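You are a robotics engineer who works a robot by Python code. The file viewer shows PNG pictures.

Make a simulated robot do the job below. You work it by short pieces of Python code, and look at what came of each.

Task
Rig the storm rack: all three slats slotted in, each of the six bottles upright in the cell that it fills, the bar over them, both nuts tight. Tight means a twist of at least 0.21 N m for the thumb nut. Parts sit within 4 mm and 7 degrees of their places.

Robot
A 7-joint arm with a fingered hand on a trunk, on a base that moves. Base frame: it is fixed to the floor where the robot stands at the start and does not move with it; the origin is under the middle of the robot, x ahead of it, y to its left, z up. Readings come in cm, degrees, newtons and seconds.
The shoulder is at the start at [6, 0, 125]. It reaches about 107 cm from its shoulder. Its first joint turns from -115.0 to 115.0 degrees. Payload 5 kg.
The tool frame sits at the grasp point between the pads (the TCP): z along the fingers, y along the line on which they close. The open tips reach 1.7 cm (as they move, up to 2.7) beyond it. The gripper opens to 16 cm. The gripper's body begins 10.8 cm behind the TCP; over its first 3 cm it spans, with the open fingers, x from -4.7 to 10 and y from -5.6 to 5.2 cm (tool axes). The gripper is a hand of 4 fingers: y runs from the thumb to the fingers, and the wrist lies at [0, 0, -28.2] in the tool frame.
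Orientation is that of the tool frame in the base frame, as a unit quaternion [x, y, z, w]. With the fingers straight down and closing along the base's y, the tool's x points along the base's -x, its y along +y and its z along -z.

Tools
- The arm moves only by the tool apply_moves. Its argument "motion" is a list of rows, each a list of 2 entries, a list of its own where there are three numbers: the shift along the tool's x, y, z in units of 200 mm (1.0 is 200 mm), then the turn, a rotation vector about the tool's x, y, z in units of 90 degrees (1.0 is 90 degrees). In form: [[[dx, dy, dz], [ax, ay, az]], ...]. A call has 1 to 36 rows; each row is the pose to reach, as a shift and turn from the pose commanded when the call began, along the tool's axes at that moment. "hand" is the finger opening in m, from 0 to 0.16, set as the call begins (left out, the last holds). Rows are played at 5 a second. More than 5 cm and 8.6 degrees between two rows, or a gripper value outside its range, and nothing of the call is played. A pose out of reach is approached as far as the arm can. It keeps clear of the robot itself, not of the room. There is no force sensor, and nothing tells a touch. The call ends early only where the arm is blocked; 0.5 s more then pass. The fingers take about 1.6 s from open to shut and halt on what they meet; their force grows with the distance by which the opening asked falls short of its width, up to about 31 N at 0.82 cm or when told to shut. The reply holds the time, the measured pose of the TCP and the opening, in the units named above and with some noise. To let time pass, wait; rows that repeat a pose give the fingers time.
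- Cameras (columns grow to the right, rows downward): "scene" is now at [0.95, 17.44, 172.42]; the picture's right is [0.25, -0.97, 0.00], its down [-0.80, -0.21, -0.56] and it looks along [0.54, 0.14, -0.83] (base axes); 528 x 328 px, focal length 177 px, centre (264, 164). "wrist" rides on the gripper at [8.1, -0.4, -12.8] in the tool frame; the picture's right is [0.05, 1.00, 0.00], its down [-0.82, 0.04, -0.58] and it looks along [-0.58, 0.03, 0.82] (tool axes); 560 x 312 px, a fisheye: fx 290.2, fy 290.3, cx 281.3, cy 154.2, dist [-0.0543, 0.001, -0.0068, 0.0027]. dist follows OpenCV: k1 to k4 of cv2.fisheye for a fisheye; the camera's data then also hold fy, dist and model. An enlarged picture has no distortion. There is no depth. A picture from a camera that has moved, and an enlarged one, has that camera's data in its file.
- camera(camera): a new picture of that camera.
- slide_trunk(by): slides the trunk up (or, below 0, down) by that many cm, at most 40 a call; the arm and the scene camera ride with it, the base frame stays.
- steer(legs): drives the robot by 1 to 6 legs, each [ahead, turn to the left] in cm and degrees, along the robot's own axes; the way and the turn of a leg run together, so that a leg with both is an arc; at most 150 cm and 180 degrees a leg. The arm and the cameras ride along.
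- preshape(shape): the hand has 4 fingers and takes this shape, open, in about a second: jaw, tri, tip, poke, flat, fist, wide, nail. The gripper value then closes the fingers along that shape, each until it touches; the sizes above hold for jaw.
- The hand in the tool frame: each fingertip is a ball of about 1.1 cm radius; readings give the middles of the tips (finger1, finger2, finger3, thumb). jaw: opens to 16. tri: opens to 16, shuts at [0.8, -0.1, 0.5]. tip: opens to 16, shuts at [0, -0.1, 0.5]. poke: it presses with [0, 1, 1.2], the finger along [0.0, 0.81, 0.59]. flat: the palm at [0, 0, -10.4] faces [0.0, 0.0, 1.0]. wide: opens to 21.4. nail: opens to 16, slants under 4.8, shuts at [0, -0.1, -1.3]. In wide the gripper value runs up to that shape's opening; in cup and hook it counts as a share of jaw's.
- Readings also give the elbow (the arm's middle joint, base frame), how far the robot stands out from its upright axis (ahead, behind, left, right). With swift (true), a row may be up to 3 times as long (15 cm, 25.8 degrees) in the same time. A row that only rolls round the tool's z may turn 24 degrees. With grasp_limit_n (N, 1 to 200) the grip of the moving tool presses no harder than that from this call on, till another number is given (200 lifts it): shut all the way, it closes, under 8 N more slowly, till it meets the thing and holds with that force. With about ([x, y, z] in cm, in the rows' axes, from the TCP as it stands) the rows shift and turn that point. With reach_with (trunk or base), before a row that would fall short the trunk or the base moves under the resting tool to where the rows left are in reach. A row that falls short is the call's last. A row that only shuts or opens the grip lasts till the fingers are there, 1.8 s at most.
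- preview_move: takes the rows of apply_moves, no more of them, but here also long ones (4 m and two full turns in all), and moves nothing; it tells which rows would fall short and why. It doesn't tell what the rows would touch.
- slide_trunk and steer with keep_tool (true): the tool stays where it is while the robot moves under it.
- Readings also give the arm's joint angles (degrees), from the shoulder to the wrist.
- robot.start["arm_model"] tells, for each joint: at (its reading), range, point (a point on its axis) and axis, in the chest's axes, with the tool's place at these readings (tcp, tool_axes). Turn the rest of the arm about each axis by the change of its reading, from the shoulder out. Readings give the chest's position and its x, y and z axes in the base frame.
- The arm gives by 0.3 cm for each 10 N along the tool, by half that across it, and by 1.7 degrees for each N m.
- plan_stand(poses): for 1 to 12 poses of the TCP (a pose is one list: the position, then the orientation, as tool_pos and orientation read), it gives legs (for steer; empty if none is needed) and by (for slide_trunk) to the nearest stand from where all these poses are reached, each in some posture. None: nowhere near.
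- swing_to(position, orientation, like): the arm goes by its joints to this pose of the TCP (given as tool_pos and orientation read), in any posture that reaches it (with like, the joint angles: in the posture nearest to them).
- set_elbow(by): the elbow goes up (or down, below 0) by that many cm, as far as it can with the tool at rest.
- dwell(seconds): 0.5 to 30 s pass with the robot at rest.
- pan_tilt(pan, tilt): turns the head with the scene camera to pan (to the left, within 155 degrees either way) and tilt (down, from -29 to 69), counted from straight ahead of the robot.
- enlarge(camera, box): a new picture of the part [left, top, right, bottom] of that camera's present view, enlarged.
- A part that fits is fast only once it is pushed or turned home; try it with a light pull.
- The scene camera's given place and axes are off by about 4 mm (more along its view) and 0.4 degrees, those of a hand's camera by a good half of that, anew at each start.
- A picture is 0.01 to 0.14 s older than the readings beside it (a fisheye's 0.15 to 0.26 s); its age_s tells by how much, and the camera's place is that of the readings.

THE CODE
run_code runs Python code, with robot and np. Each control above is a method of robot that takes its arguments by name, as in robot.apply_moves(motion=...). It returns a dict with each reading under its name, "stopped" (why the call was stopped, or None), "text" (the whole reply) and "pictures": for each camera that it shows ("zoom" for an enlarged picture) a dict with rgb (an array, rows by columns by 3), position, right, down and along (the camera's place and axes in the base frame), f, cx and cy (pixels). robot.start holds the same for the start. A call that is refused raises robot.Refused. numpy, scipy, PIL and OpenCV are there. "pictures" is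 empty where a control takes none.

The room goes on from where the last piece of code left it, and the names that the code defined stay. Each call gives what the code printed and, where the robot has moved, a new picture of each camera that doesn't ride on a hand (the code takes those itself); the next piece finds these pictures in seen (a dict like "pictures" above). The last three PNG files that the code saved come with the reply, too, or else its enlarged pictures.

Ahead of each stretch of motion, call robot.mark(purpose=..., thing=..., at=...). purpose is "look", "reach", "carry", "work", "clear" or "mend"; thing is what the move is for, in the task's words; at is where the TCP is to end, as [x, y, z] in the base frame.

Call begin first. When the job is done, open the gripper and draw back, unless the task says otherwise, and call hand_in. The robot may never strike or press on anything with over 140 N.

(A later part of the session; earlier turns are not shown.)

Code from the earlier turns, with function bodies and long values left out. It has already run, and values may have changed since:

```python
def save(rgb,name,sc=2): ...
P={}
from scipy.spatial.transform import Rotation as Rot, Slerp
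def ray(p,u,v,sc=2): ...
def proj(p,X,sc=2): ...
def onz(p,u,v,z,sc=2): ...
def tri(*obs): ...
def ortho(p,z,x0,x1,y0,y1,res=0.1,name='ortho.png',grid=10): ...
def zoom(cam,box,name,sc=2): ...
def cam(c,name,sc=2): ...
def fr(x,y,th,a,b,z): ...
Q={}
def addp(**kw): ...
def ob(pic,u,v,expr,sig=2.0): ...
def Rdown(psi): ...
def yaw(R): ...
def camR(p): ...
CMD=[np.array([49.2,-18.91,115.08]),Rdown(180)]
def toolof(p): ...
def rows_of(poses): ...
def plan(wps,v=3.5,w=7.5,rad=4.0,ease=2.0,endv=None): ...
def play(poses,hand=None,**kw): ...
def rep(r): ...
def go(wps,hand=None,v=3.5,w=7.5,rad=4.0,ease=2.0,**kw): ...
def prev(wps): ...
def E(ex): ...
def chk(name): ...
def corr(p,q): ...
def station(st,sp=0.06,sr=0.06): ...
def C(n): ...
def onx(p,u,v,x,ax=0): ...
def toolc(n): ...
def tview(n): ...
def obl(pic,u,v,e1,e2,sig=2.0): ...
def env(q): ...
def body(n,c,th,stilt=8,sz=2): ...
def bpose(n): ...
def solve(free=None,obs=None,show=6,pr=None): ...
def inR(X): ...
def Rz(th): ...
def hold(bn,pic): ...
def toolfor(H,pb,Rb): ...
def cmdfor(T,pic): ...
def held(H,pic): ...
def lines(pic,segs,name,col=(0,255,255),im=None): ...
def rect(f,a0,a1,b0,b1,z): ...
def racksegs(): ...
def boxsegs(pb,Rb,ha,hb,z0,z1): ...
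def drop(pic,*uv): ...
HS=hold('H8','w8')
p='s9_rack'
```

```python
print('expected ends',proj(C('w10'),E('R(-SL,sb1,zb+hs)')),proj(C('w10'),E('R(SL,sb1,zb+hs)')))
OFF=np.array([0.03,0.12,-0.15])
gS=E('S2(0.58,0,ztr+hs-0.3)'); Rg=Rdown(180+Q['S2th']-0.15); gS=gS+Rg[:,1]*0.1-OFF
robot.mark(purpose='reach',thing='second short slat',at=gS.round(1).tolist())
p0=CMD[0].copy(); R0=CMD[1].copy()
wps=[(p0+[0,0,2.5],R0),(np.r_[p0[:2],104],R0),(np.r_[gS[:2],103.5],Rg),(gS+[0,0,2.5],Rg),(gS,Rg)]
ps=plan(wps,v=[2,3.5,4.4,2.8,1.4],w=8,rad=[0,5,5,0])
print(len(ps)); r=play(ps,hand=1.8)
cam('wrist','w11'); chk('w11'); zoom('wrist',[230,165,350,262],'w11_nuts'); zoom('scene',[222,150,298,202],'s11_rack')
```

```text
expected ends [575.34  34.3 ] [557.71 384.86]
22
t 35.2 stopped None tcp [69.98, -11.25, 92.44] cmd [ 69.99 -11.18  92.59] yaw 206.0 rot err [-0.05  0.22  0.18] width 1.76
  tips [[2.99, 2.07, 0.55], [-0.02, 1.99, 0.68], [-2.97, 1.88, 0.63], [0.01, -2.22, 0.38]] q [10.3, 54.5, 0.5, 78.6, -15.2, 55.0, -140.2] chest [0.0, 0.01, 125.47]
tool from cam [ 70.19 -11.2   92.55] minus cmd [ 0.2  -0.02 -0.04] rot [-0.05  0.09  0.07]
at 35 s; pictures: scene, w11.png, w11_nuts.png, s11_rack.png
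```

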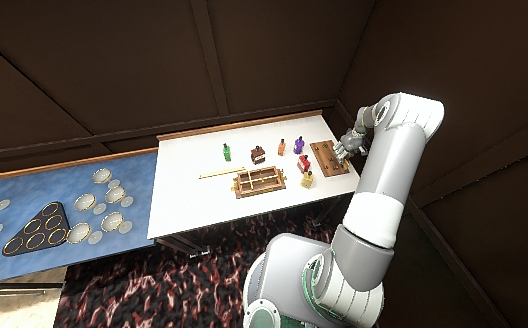

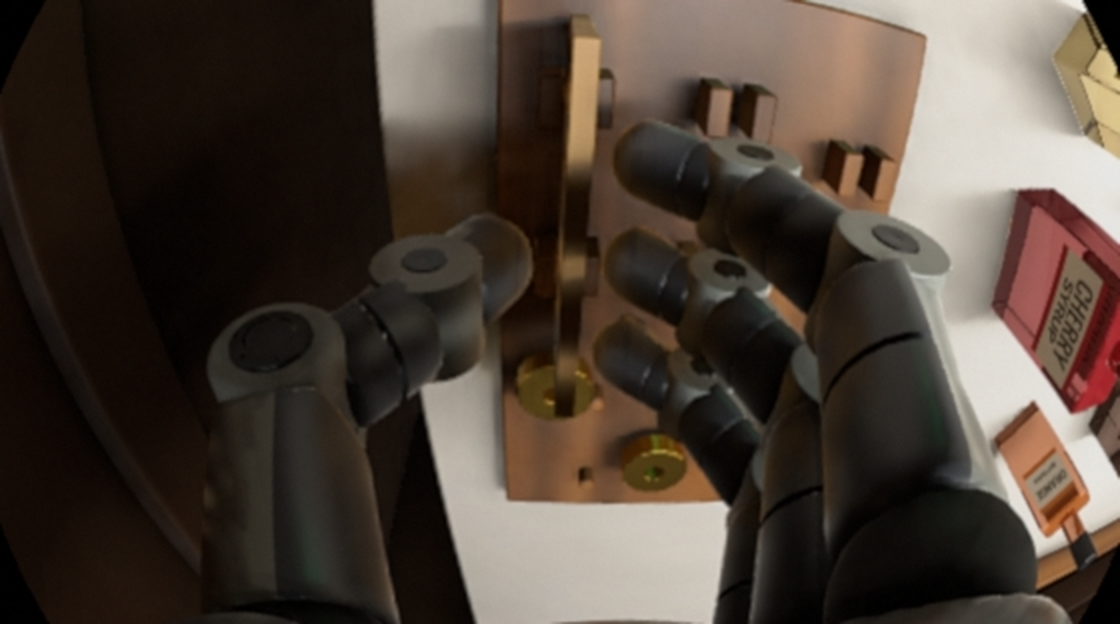

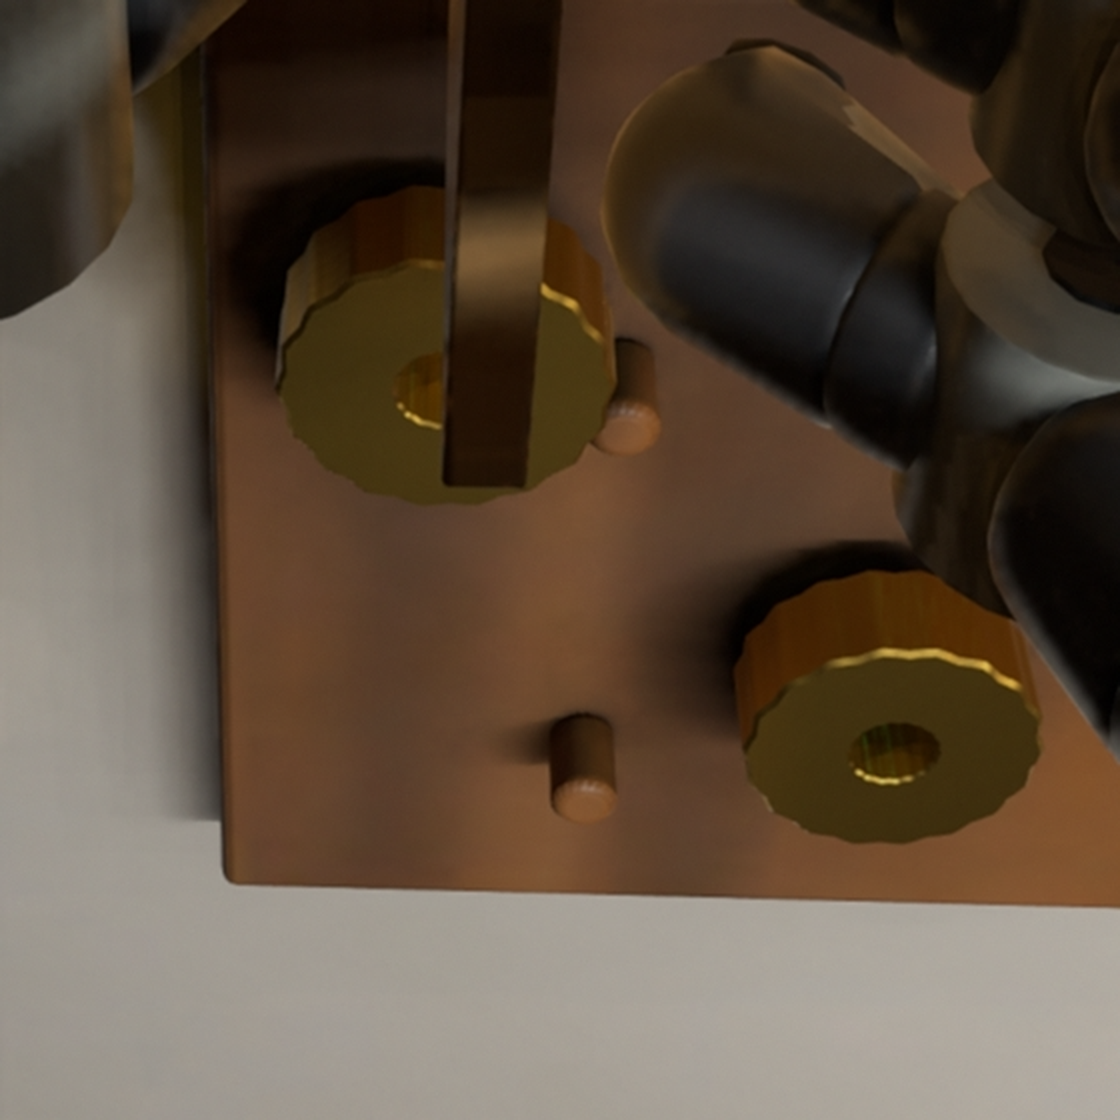

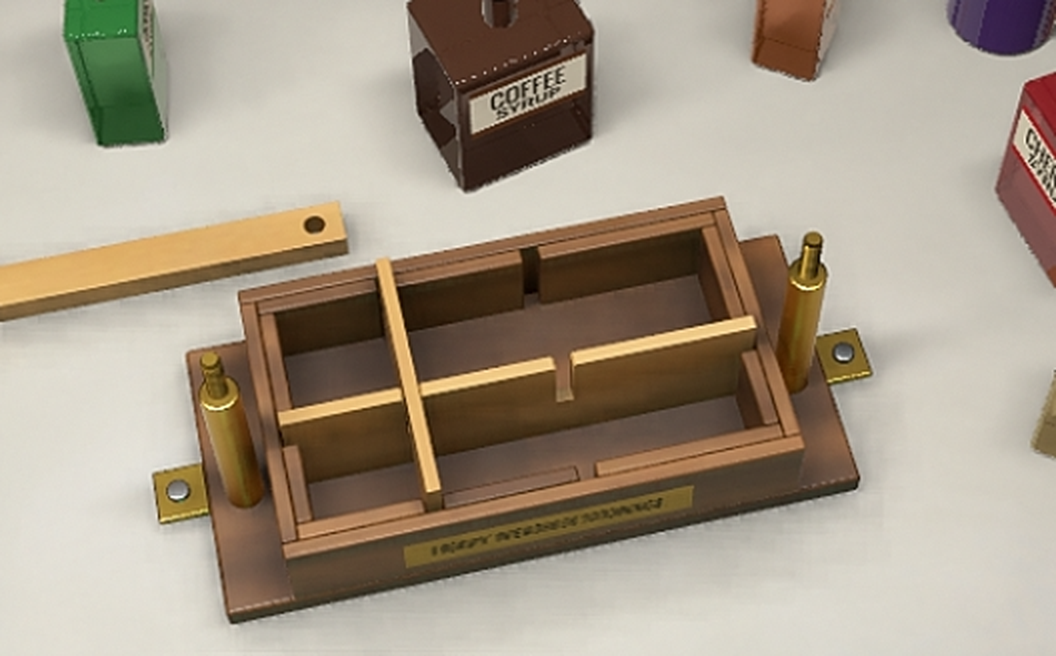

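```python
station('w11',0.1,0.1)
for u,v,e in [(895,753,'V(n1x,n1y,zn)'),(446,381,'V(n2x,n2y,zn)'),(226,884,'T(TA,-TB,ztr)'),(444,486,'S2(SL,-ts/2,ztr+hs)'),(526,488,'S2(SL,ts/2,ztr+hs)')]: ob('w11_nuts',u,v,e,4)
p1=CMD[0]+CMD[1][:,1]*0.17
r=play([(p1,CMD[1]),(p1,CMD[1])],hand=0,grasp_limit_n=22)
Hexp=(np.array([0.45,-0.11,-0.45]),HS[1]@Rot.from_euler('y',-0.38,degrees=True).as_matrix())
Rd=Rz(Q['rth'])
T=toolfor(Hexp,E('R(0,sb2,zb+2*hs+0.5)'),Rd); T=(T[0]-[-0.03,0.08,-0.03],T[1])
robot.mark(purpose='carry',thing='second short slat',at=(T[0]-[0,0,4.8]).round(1).tolist())
p0=CMD[0].copy(); R0=CMD[1].copy()
wps=[(p0+[0,0,3],R0),(np.r_[p0[:2],107.5],R0),(np.r_[T[0][:2],107.5],T[1]),T]
ps=plan(wps,v=[1.5,3.5,4.2,2.2],w=8,rad=[0,5,4.5]); print(len(ps))
if r['width']<0.7:
    r=play(ps)
    cam('wrist','w12'); chk('w12'); zoom('wrist',[215,0,335,120],'w12_a'); zoom('wrist',[215,110,335,230],'w12_b'); zoom('wrist',[320,0,480,160],'w12_d')
```

```text
t 36.0 stopped None tcp [70.17, -11.04, 92.47] cmd [ 69.92 -11.03  92.59] yaw 206.0 rot err [-0.05  0.22  0.18] width 0.0
  tips [[3.05, 1.12, 0.78], [0.0, 1.14, 0.87], [-3.02, 1.03, 0.71], [-0.01, -1.49, 0.51]] q [10.2, 54.4, 0.6, 78.8, -15.2, 54.8, -140.0] chest [0.01, 0.01, 125.47]
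22
t 40.9 stopped None tcp [46.0, 29.95, 98.15] cmd [46.08 29.89 98.29] yaw 207.7 rot err [ 0.29 -0.05  0.17] width 0.14
  tips [[2.96, 0.93, 0.63], [0.06, 1.02, 0.67], [-2.96, 1.05, 0.6], [-0.04, -1.28, 0.4]] q [-26.5, 32.4, 9.7, 112.8, -12.6, 40.5, -91.7] chest [-0.02, 0.06, 125.34]
tool from cam [46.03 30.05 98.32] minus cmd [-0.06  0.16  0.03] rot [ 0.17 -0.01  0.07]
at 41 s; pictures: scene, w12_a.png, w12_b.png, w12_d.png
```

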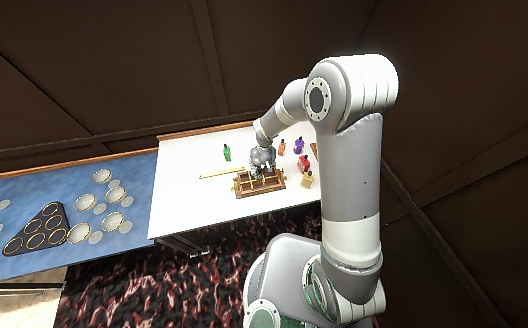

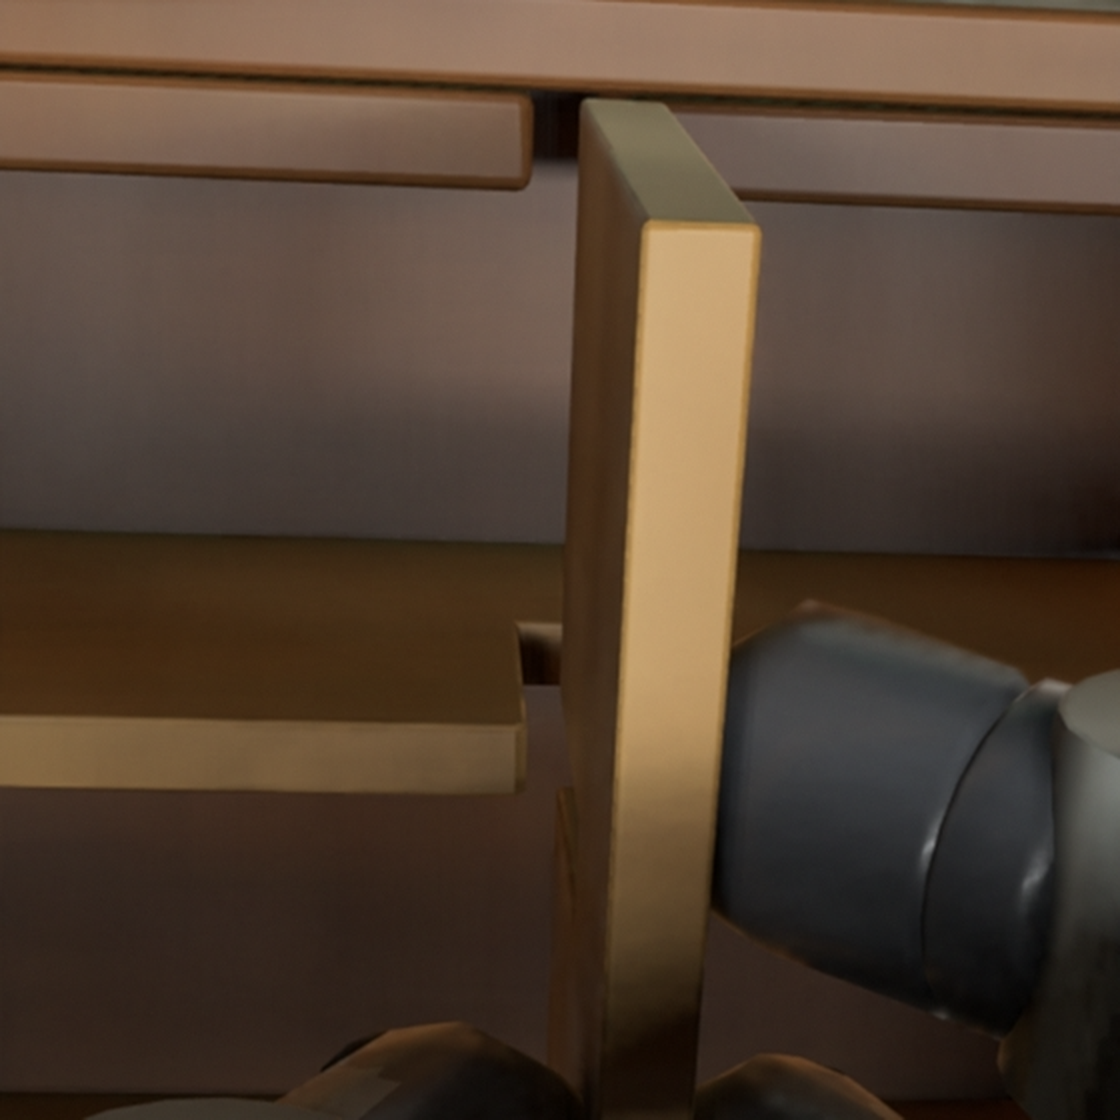

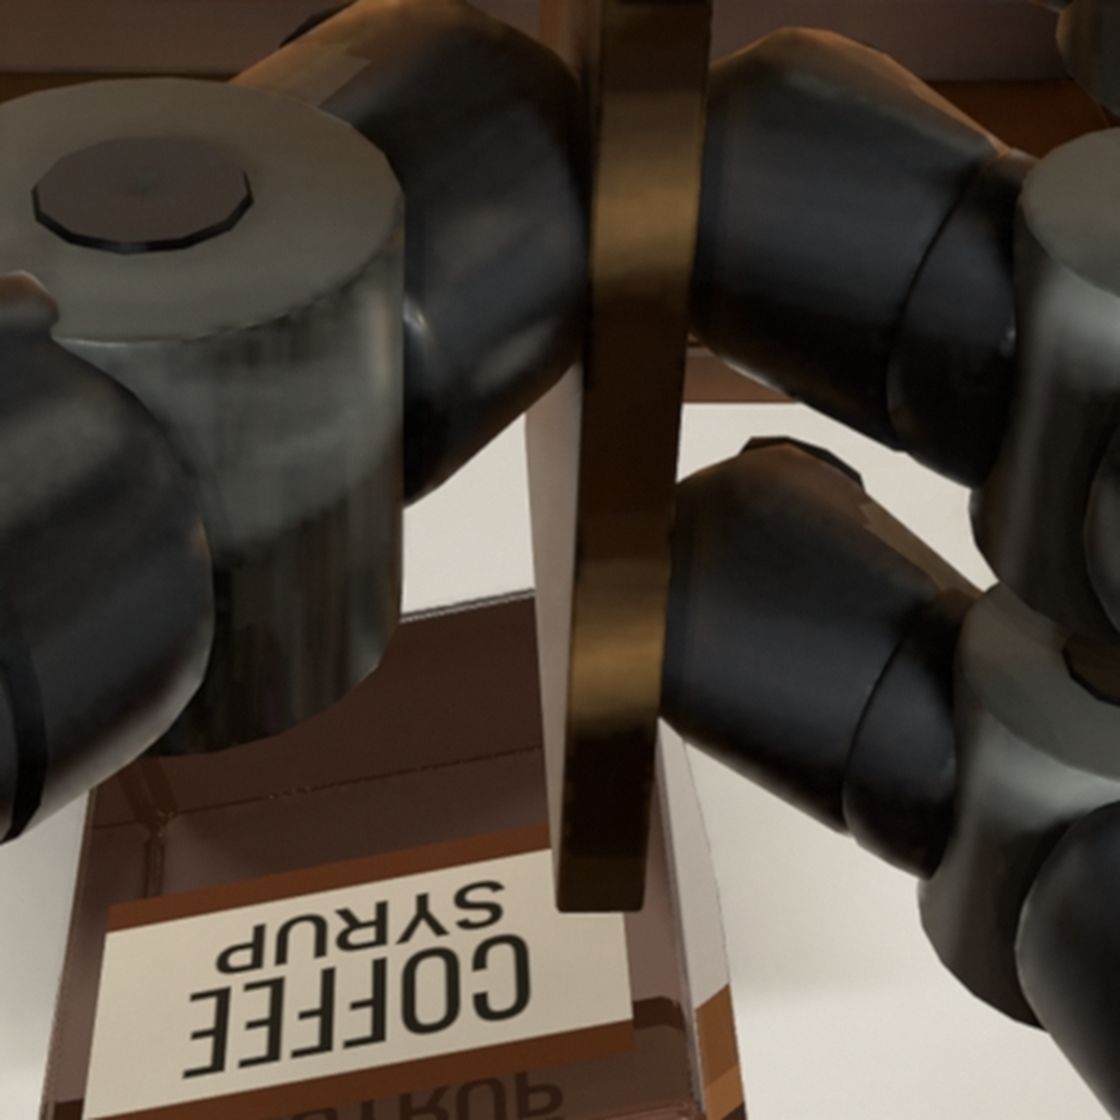

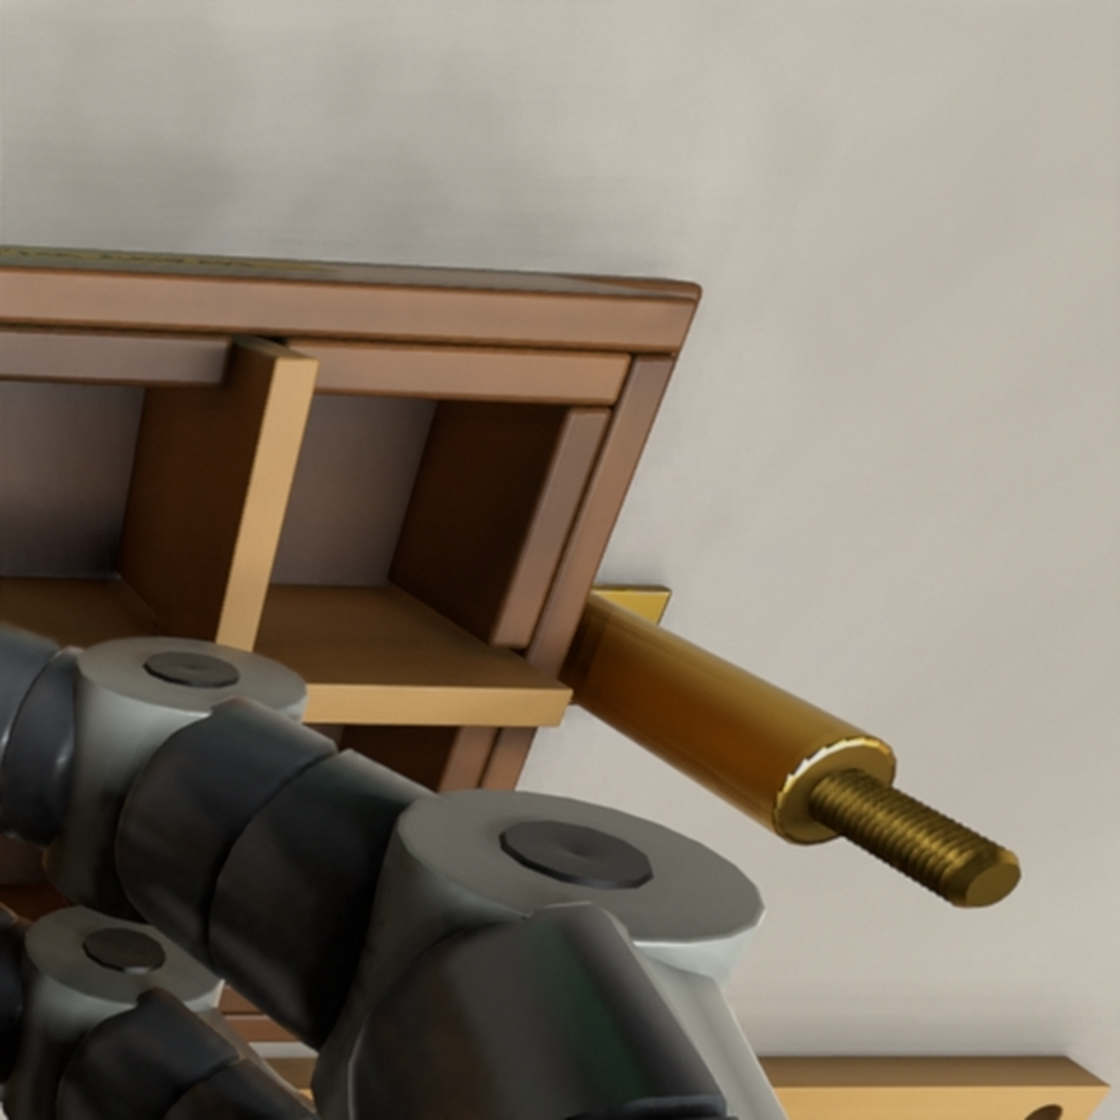

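```python
zoom('wrist',[90,0,250,160],'w12_c'); zoom('scene',[222,150,298,202],'s12_rack'); save(P['w12']['rgb'],'w12.png')
```

```text
at 41 s; pictures: w12_c.png, s12_rack.png, w12.png
```

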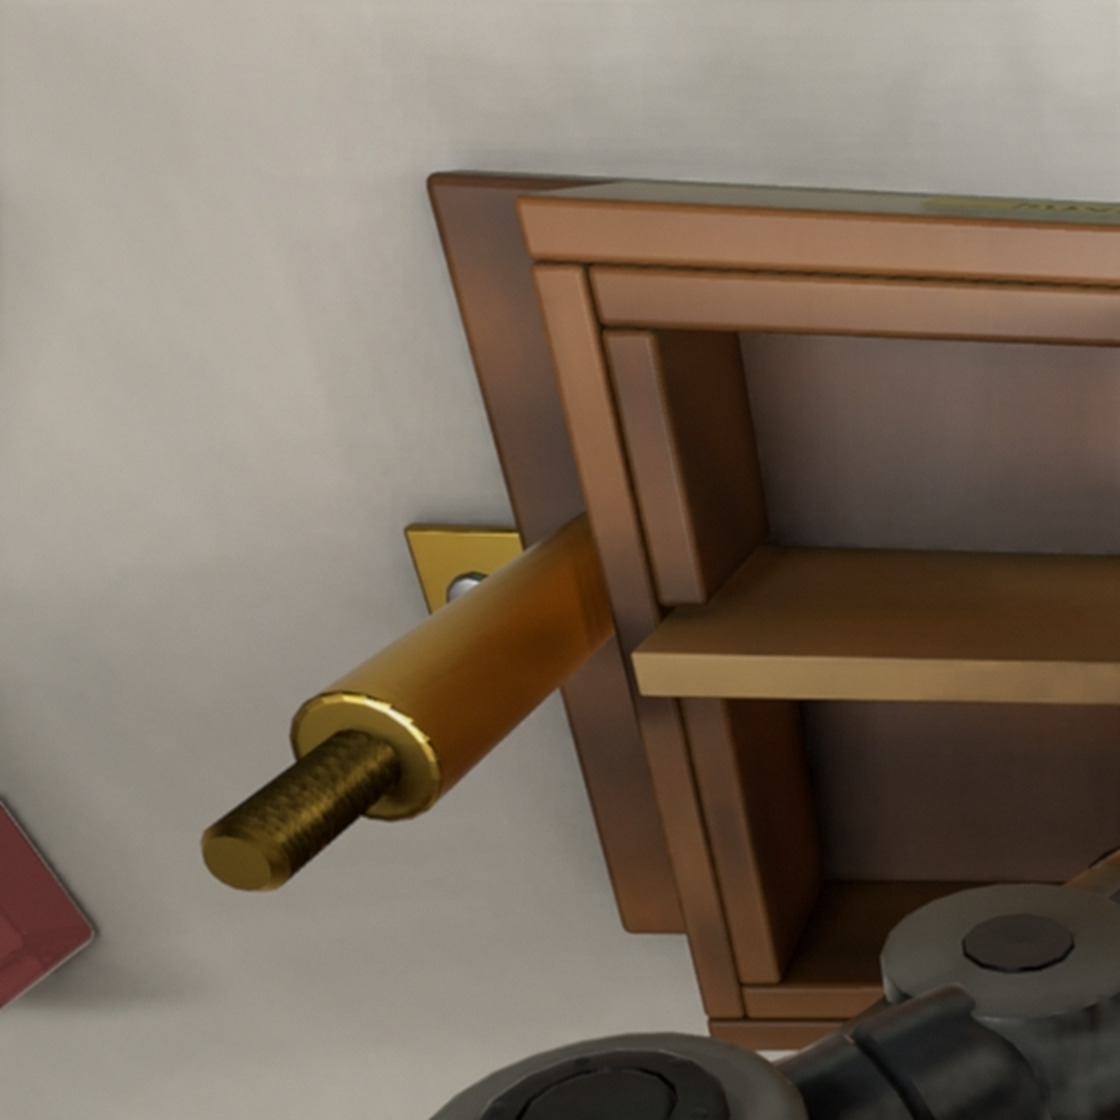

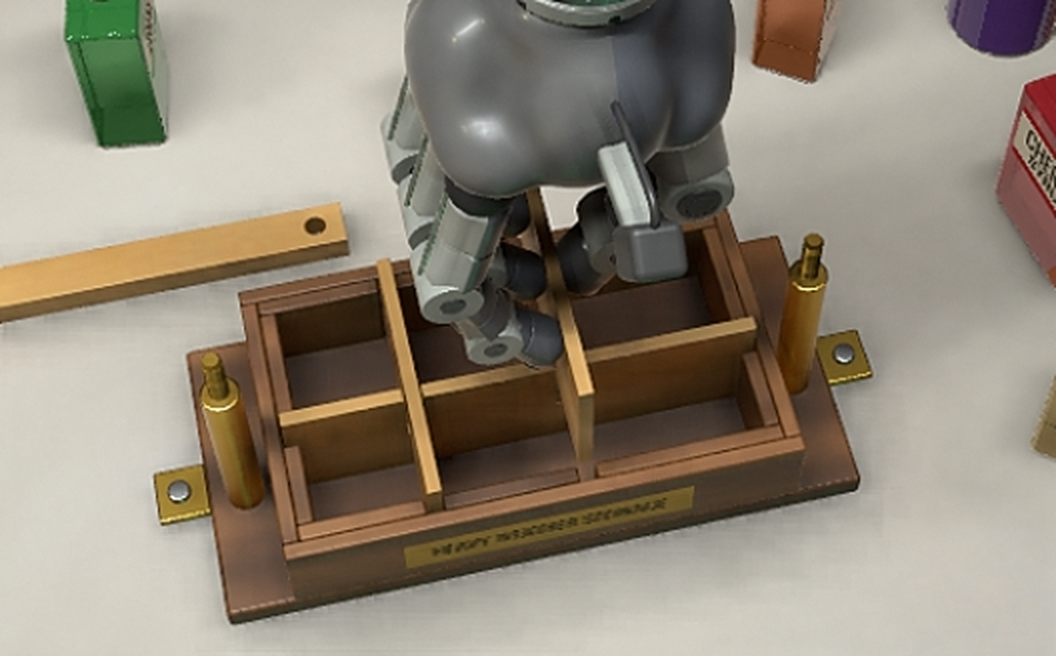

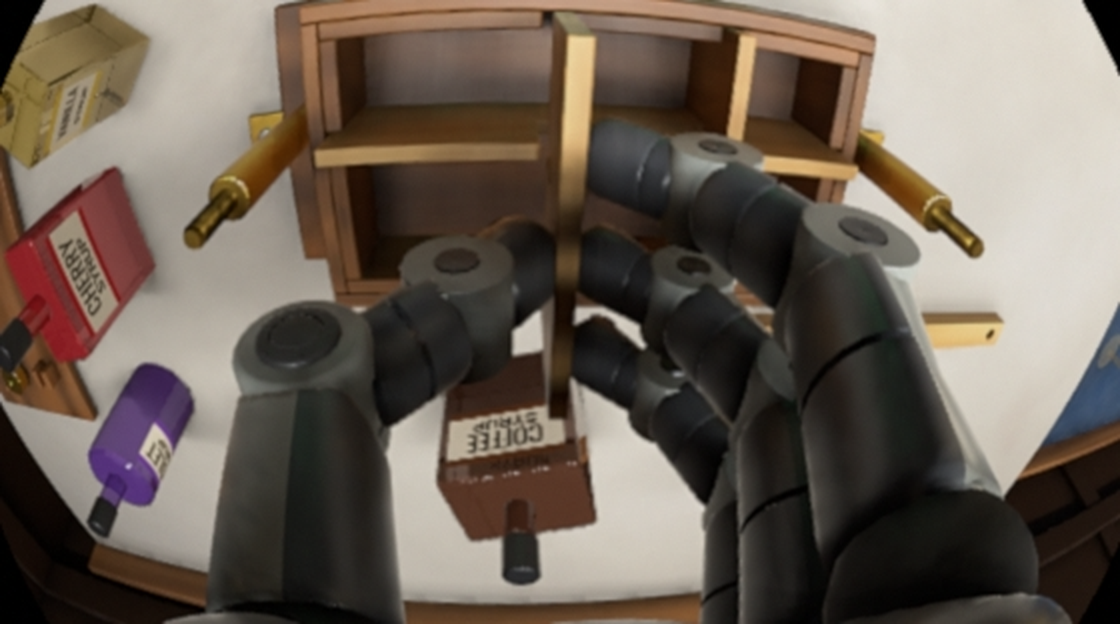

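```python
zoom('wrist',[200,170,320,300],'w12_cof'); zoom('wrist',[455,135,515,195],'w12_bar'); zoom('wrist',[0,80,110,275],'w12_l')
station('w12',0.1,0.1); station('s12',0.05,0.04)
body('H12',E('R(0,sb2,98.7)'),Q['rth']); body('LQ',E('R(sa,0,zb+hs)'),Q['rth']-90,stilt=2,sz=0.3)
p='w12_a'
for u,v,e in [(642,220,'H12(-SL,-ts/2,0)'),(763,224,'H12(-SL,ts/2,0)'),(580,99,'H12(-SL,-ts/2,-hs)'),(666,102,'H12(-SL,ts/2,-hs)'),(557,788,'H12(Sn+nw/2,-ts/2,-hs)'),
  (534,92,'R(-Ai-lt,sb2-sw/2,zw)'),(529,191,'R(-Ai,sb2-sw/2,zw)'),(521,724,'LQ(Ln2+nw/2,-ts/2,0)'),(521,794,'LQ(Ln2+nw/2,ts/2,0)'),(514,621,'LQ(Ln2+nw/2,-ts/2,-nd)')]: ob(p,u,v,e,4)
obl(p,549,1050,'H12(-SL,-ts/2,-hs)','H12(SL,-ts/2,-hs)',3); obl(p,604,1000,'H12(-SL,-ts/2,0)','H12(SL,-ts/2,0)',3); obl(p,703,1000,'H12(-SL,ts/2,0)','H12(SL,ts/2,0)',3)
for u,v in [(10,529),(950,555)]: obl(p,u,v,'LQ(-LL,-ts/2,-hs)','LQ(LL,-ts/2,-hs)',3)
for u,v in [(10,170),(1110,214)]: obl(p,u,v,'R(-Ai,-Bi,zw)','R(-Ai,Bi,zw)',3)
p='w12_b'
for u,v,e in [(557,912,'H12(SL,-ts/2,0)'),(643,911,'H12(SL,ts/2,0)')]: ob(p,u,v,e,3)
obl(p,534,590,'H12(SL,-ts/2,0)','H12(SL,-ts/2,-hs)',3); obl(p,740,403,'R(A0,-B1,zw)','R(A0,B1,zw)',3)
p='w12_d'
for u,v,e in [(699,300,'R(-A0,B1,zw)'),(633,353,'R(-Ai-lt,Bi+lt,zw)'),(611,407,'R(-Ai,Bi+lt,zw)'),(491,645,'R(sa-sw/2,Bi,zw)'),(835,791,'R(ap,Bp,zs)'),(993,884,'R(ap,Bp,zp)'),(573,688,'LQ(-LL,-ts/2,0)'),(560,725,'LQ(-LL,ts/2,0)'),(221,386,'R(-Ai,sb1-sw/2,zw)')]: ob(p,u,v,e,3)
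p='w12_c'
for u,v,e in [(516,198,'R(-A0,-B1,zw)'),(427,180,'R(-A0,-B0,zb)'),(587,264,'R(-Ai-lt,-Bi-lt,zw)'),(601,327,'R(-Ai,-Bi-lt,zw)'),(707,603,'R(sa-sw/2,-Bi,zw)'),(365,756,'R(ap,-Bp,zs)'),(239,862,'R(ap,-Bp,zp)'),(632,653,'LQ(LL,-ts/2,0)'),(641,695,'LQ(LL,ts/2,0)'),(624,932,'R(A0,-B0,zb)'),(713,1047,'R(A0,-B1,zw)'),(741,984,'R(Ai,-Bi-lt,zw)'),(746,1017,'R(Ai+lt,-Bi-lt,zw)'),(822,881,'R(Ai,-Bi,zb)')]: ob(p,u,v,e,3)
p='s12_rack'
for u,v,e in [(586,394,'H12(-SL,0,0)'),(586,462,'H12(-SL,0,-hs)'),(812,240,'R(ap,-Bp,zp)'),(211,359,'R(ap,Bp,zp)'),(230,614,'R(-A0,B0,zb)'),(860,478,'R(-A0,-B0,zb)'),(239,293,'R(A0,B1,zw)')]: ob(p,u,v,e,2.2)
solve(pr=['w12','wt','wr','r','z','H12','LQ','sa','sb','A','B','LL','lt','SL','Sn','hs','ap','Ln'],show=5)
HS2=hold('H12','w12'); print(HS2, toolc('w12')[0]-CMD[0])
for e in('H12(-SL,0,0)','H12(SL,0,0)','H12(-SL,0,-hs)','H12(SL,0,-hs)','H12(Sn,0,-hs)','LQ(Ln1,0,0)','LQ(Ln2,0,0)'): print(e,inR(E(e)))
```

```text
wtx=-0.09±0.07, wrx=0.18±0.07, wty=0.12±0.10, wry=-0.22±0.08, wtz=0.18±0.13, wrz=0.02±0.08, zt=86.05±0.17, rx=44.89±0.07, ry=31.23±0.07, rth=27.89±0.10, A0=6.32±0.01, B0=13.42±0.03, zb=87.13±0.16, B1=10.68±0.02, zw=91.08±0.15, Ai=4.99±0.01, Bi=9.33±0.02, ap=-1.07±0.02, Bp=11.90±0.03, zs=95.83±0.15, zp=98.42±0.15, Bs=14.70±0.05, zsc=86.62±0.17, sa=-1.07±0.02, sb1=4.50±0.02, sb2=-1.80±0.02, ztr=87.22±0.16, hs=5.54±0.04, LL=9.89±0.03, Ln1=-4.51±0.03, Ln2=1.77±0.03, SL=5.56±0.02, zn=88.75±0.18, Sn=-1.05±0.02, zc=98.36±0.15, lt=0.66±0.01, zbar=87.30±0.17, w12_dx=-0.03±0.06, w12_ex=-0.04±0.09, w12_dy=0.00±0.06, w12_ey=0.04±0.09, w12_dz=-0.23±0.05, w12_ez=-0.03±0.06, H12x=45.43±0.07, H12y=29.69±0.07, H12z=98.51±0.15, H12th=27.64±0.14, H12pi=-0.07±0.22, H12ro=-0.20±0.19, LQx=44.00±0.07, LQy=30.69±0.07, LQz=92.70±0.16, LQth=-61.74±0.21, LQpi=0.60±0.46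, LQro=0.09±0.31
rms 0.7215170805740516
w1_nut (769, 125) S1(Sn+nw/2,ts/2,ztr+nd) [-0.51  7.77]
s0_tray (461, 589) T(-TA,TB,ztr) [ 5.48 -0.49]
w0_rack2 (445, 1093) R(A0,-B0,zb) [-2.47  3.54]
s8_rack (421, 415) H8(-SL,0,0) [ 0.63 -4.23]
w0_gold (950, 272) R(-A0,-B0,zb) [7.28 2.53]
(array([ 0.66, -0.03, -0.42]), array([[-1.  , -0.  ,  0.  ],
       [-0.  ,  1.  ,  0.07],
       [-0.  ,  0.07, -1.  ]])) [-0.1   0.15 -0.2 ]
H12(-SL,0,0) [-5.8  -1.59 98.5 ]
H12(SL,0,0) [ 5.31 -1.64 98.51]
H12(-SL,0,-hs) [-5.79 -1.61 92.96]
H12(SL,0,-hs) [ 5.32 -1.66 92.97]
H12(Sn,0,-hs) [-1.28 -1.63 92.96]
LQ(Ln1,0,0) [-1.06  4.45 92.74]
LQ(Ln2,0,0) [-1.02 -1.83 92.68]
at 41 s; pictures: w12_cof.png, w12_bar.png, w12_l.png
```

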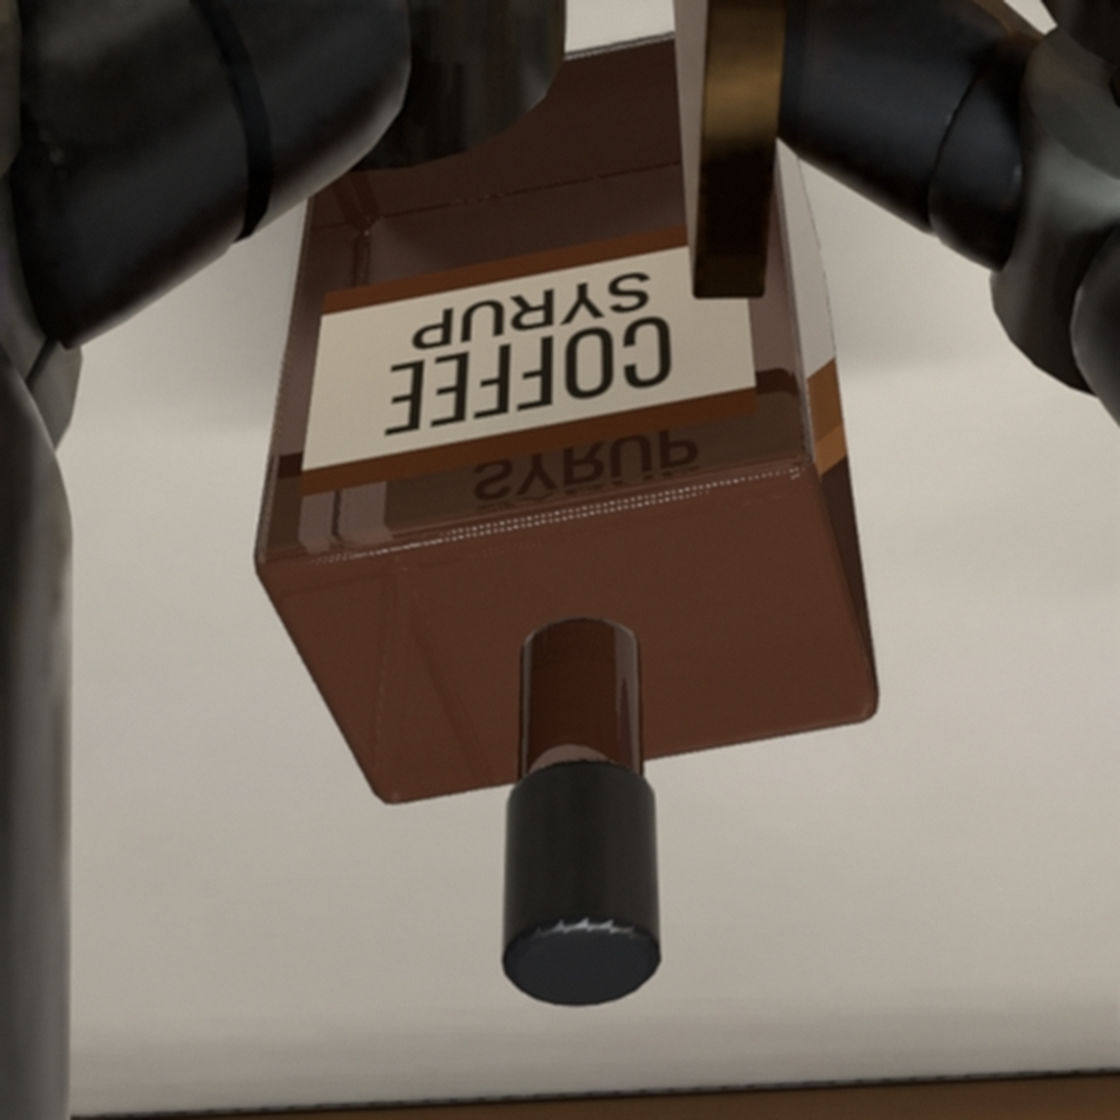

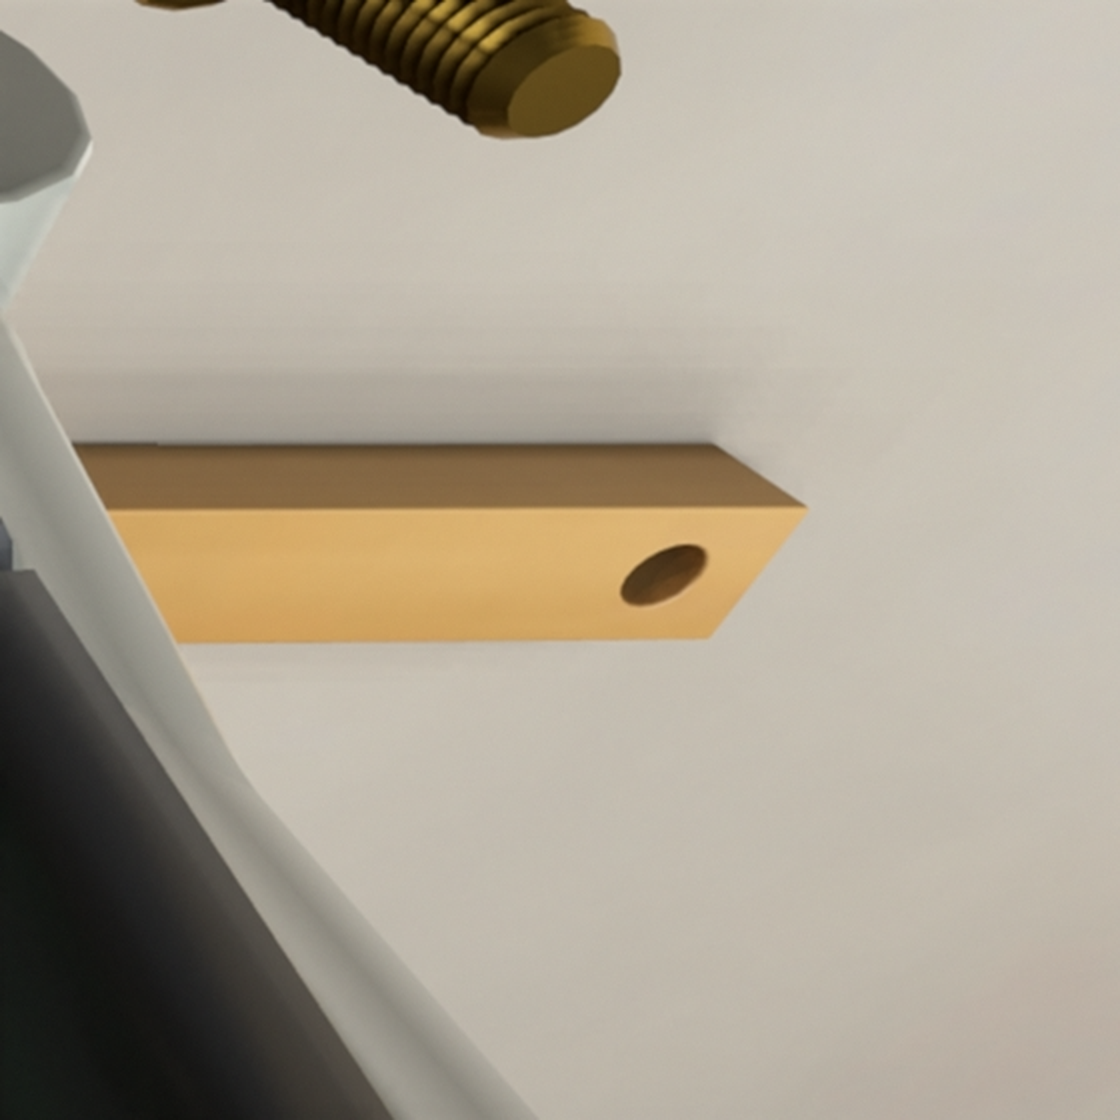

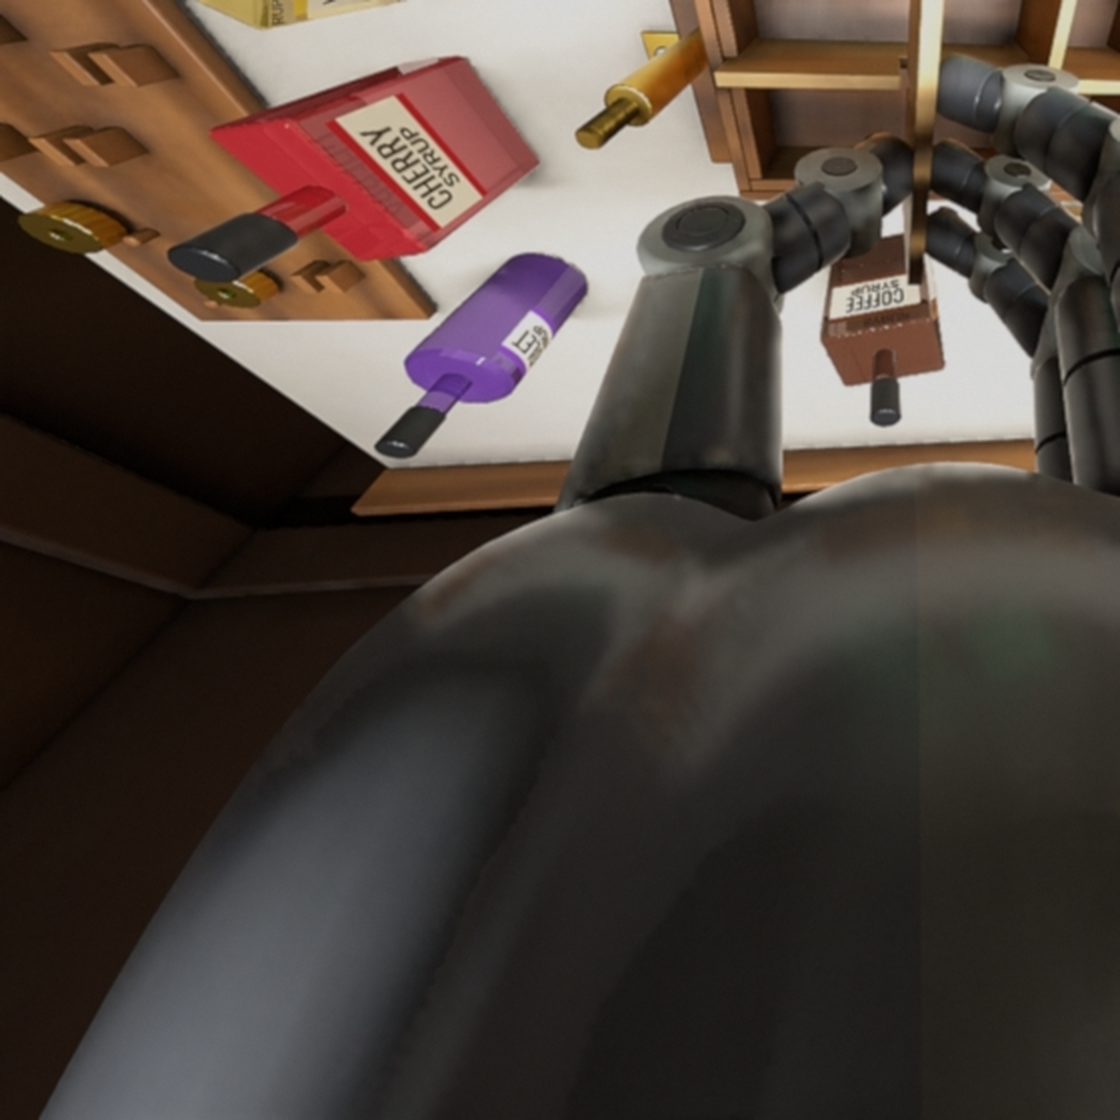

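```python
Rd=Rz(Q['rth'])
c1=cmdfor(toolfor(HS2,E('R(0,sb2-0.01,zb+2*hs+0.2)'),Rd),'w12'); c2=cmdfor(toolfor(HS2,E('R(0,sb2-0.01,zw+hs+0.3)'),Rd),'w12'); print(c1[0]-CMD[0],c2[0]-CMD[0])
ps=[c1]+[(c1[0]+(c2[0]-c1[0])*f,c2[1]) for f in (0.1,0.35,0.65,0.9,1.0)]
r=play(ps)
cam('wrist','w13'); chk('w13'); pb,Rb=held(HS2,'w13')
for n,box in(('w13_a',[215,0,335,120]),('w13_b',[215,110,335,230])):
    zoom('wrist',box,n); lines(n,boxsegs(pb,Rb,Q['SL'],Q['ts']/2,0,-Q['hs']),n+'.png',(255,0,0),lines(n,racksegs(),None))
zoom('wrist',[90,0,250,160],'w13_c');
```

```text
[ 0.3  -0.05 -0.09] [ 0.3  -0.05 -1.59]
t 42.3 stopped None tcp [46.23, 29.78, 96.59] cmd [46.38 29.84 96.7 ] yaw 208.2 rot err [-0.12 -0.04 -0.08] width 0.14
  tips [[2.96, 0.93, 0.63], [0.06, 1.02, 0.67], [-2.96, 1.05, 0.6], [-0.04, -1.28, 0.4]] q [-27.0, 34.4, 8.4, 112.6, -10.4, 38.2, -93.6] chest [0.08, 0.07, 125.53]
tool from cam [46.31 29.93 96.64] minus cmd [-0.07  0.09 -0.06] rot [-0.16 -0.18 -0.09]
at 42 s; pictures: scene, w13_a.png, w13_b.png, w13_c.png
```

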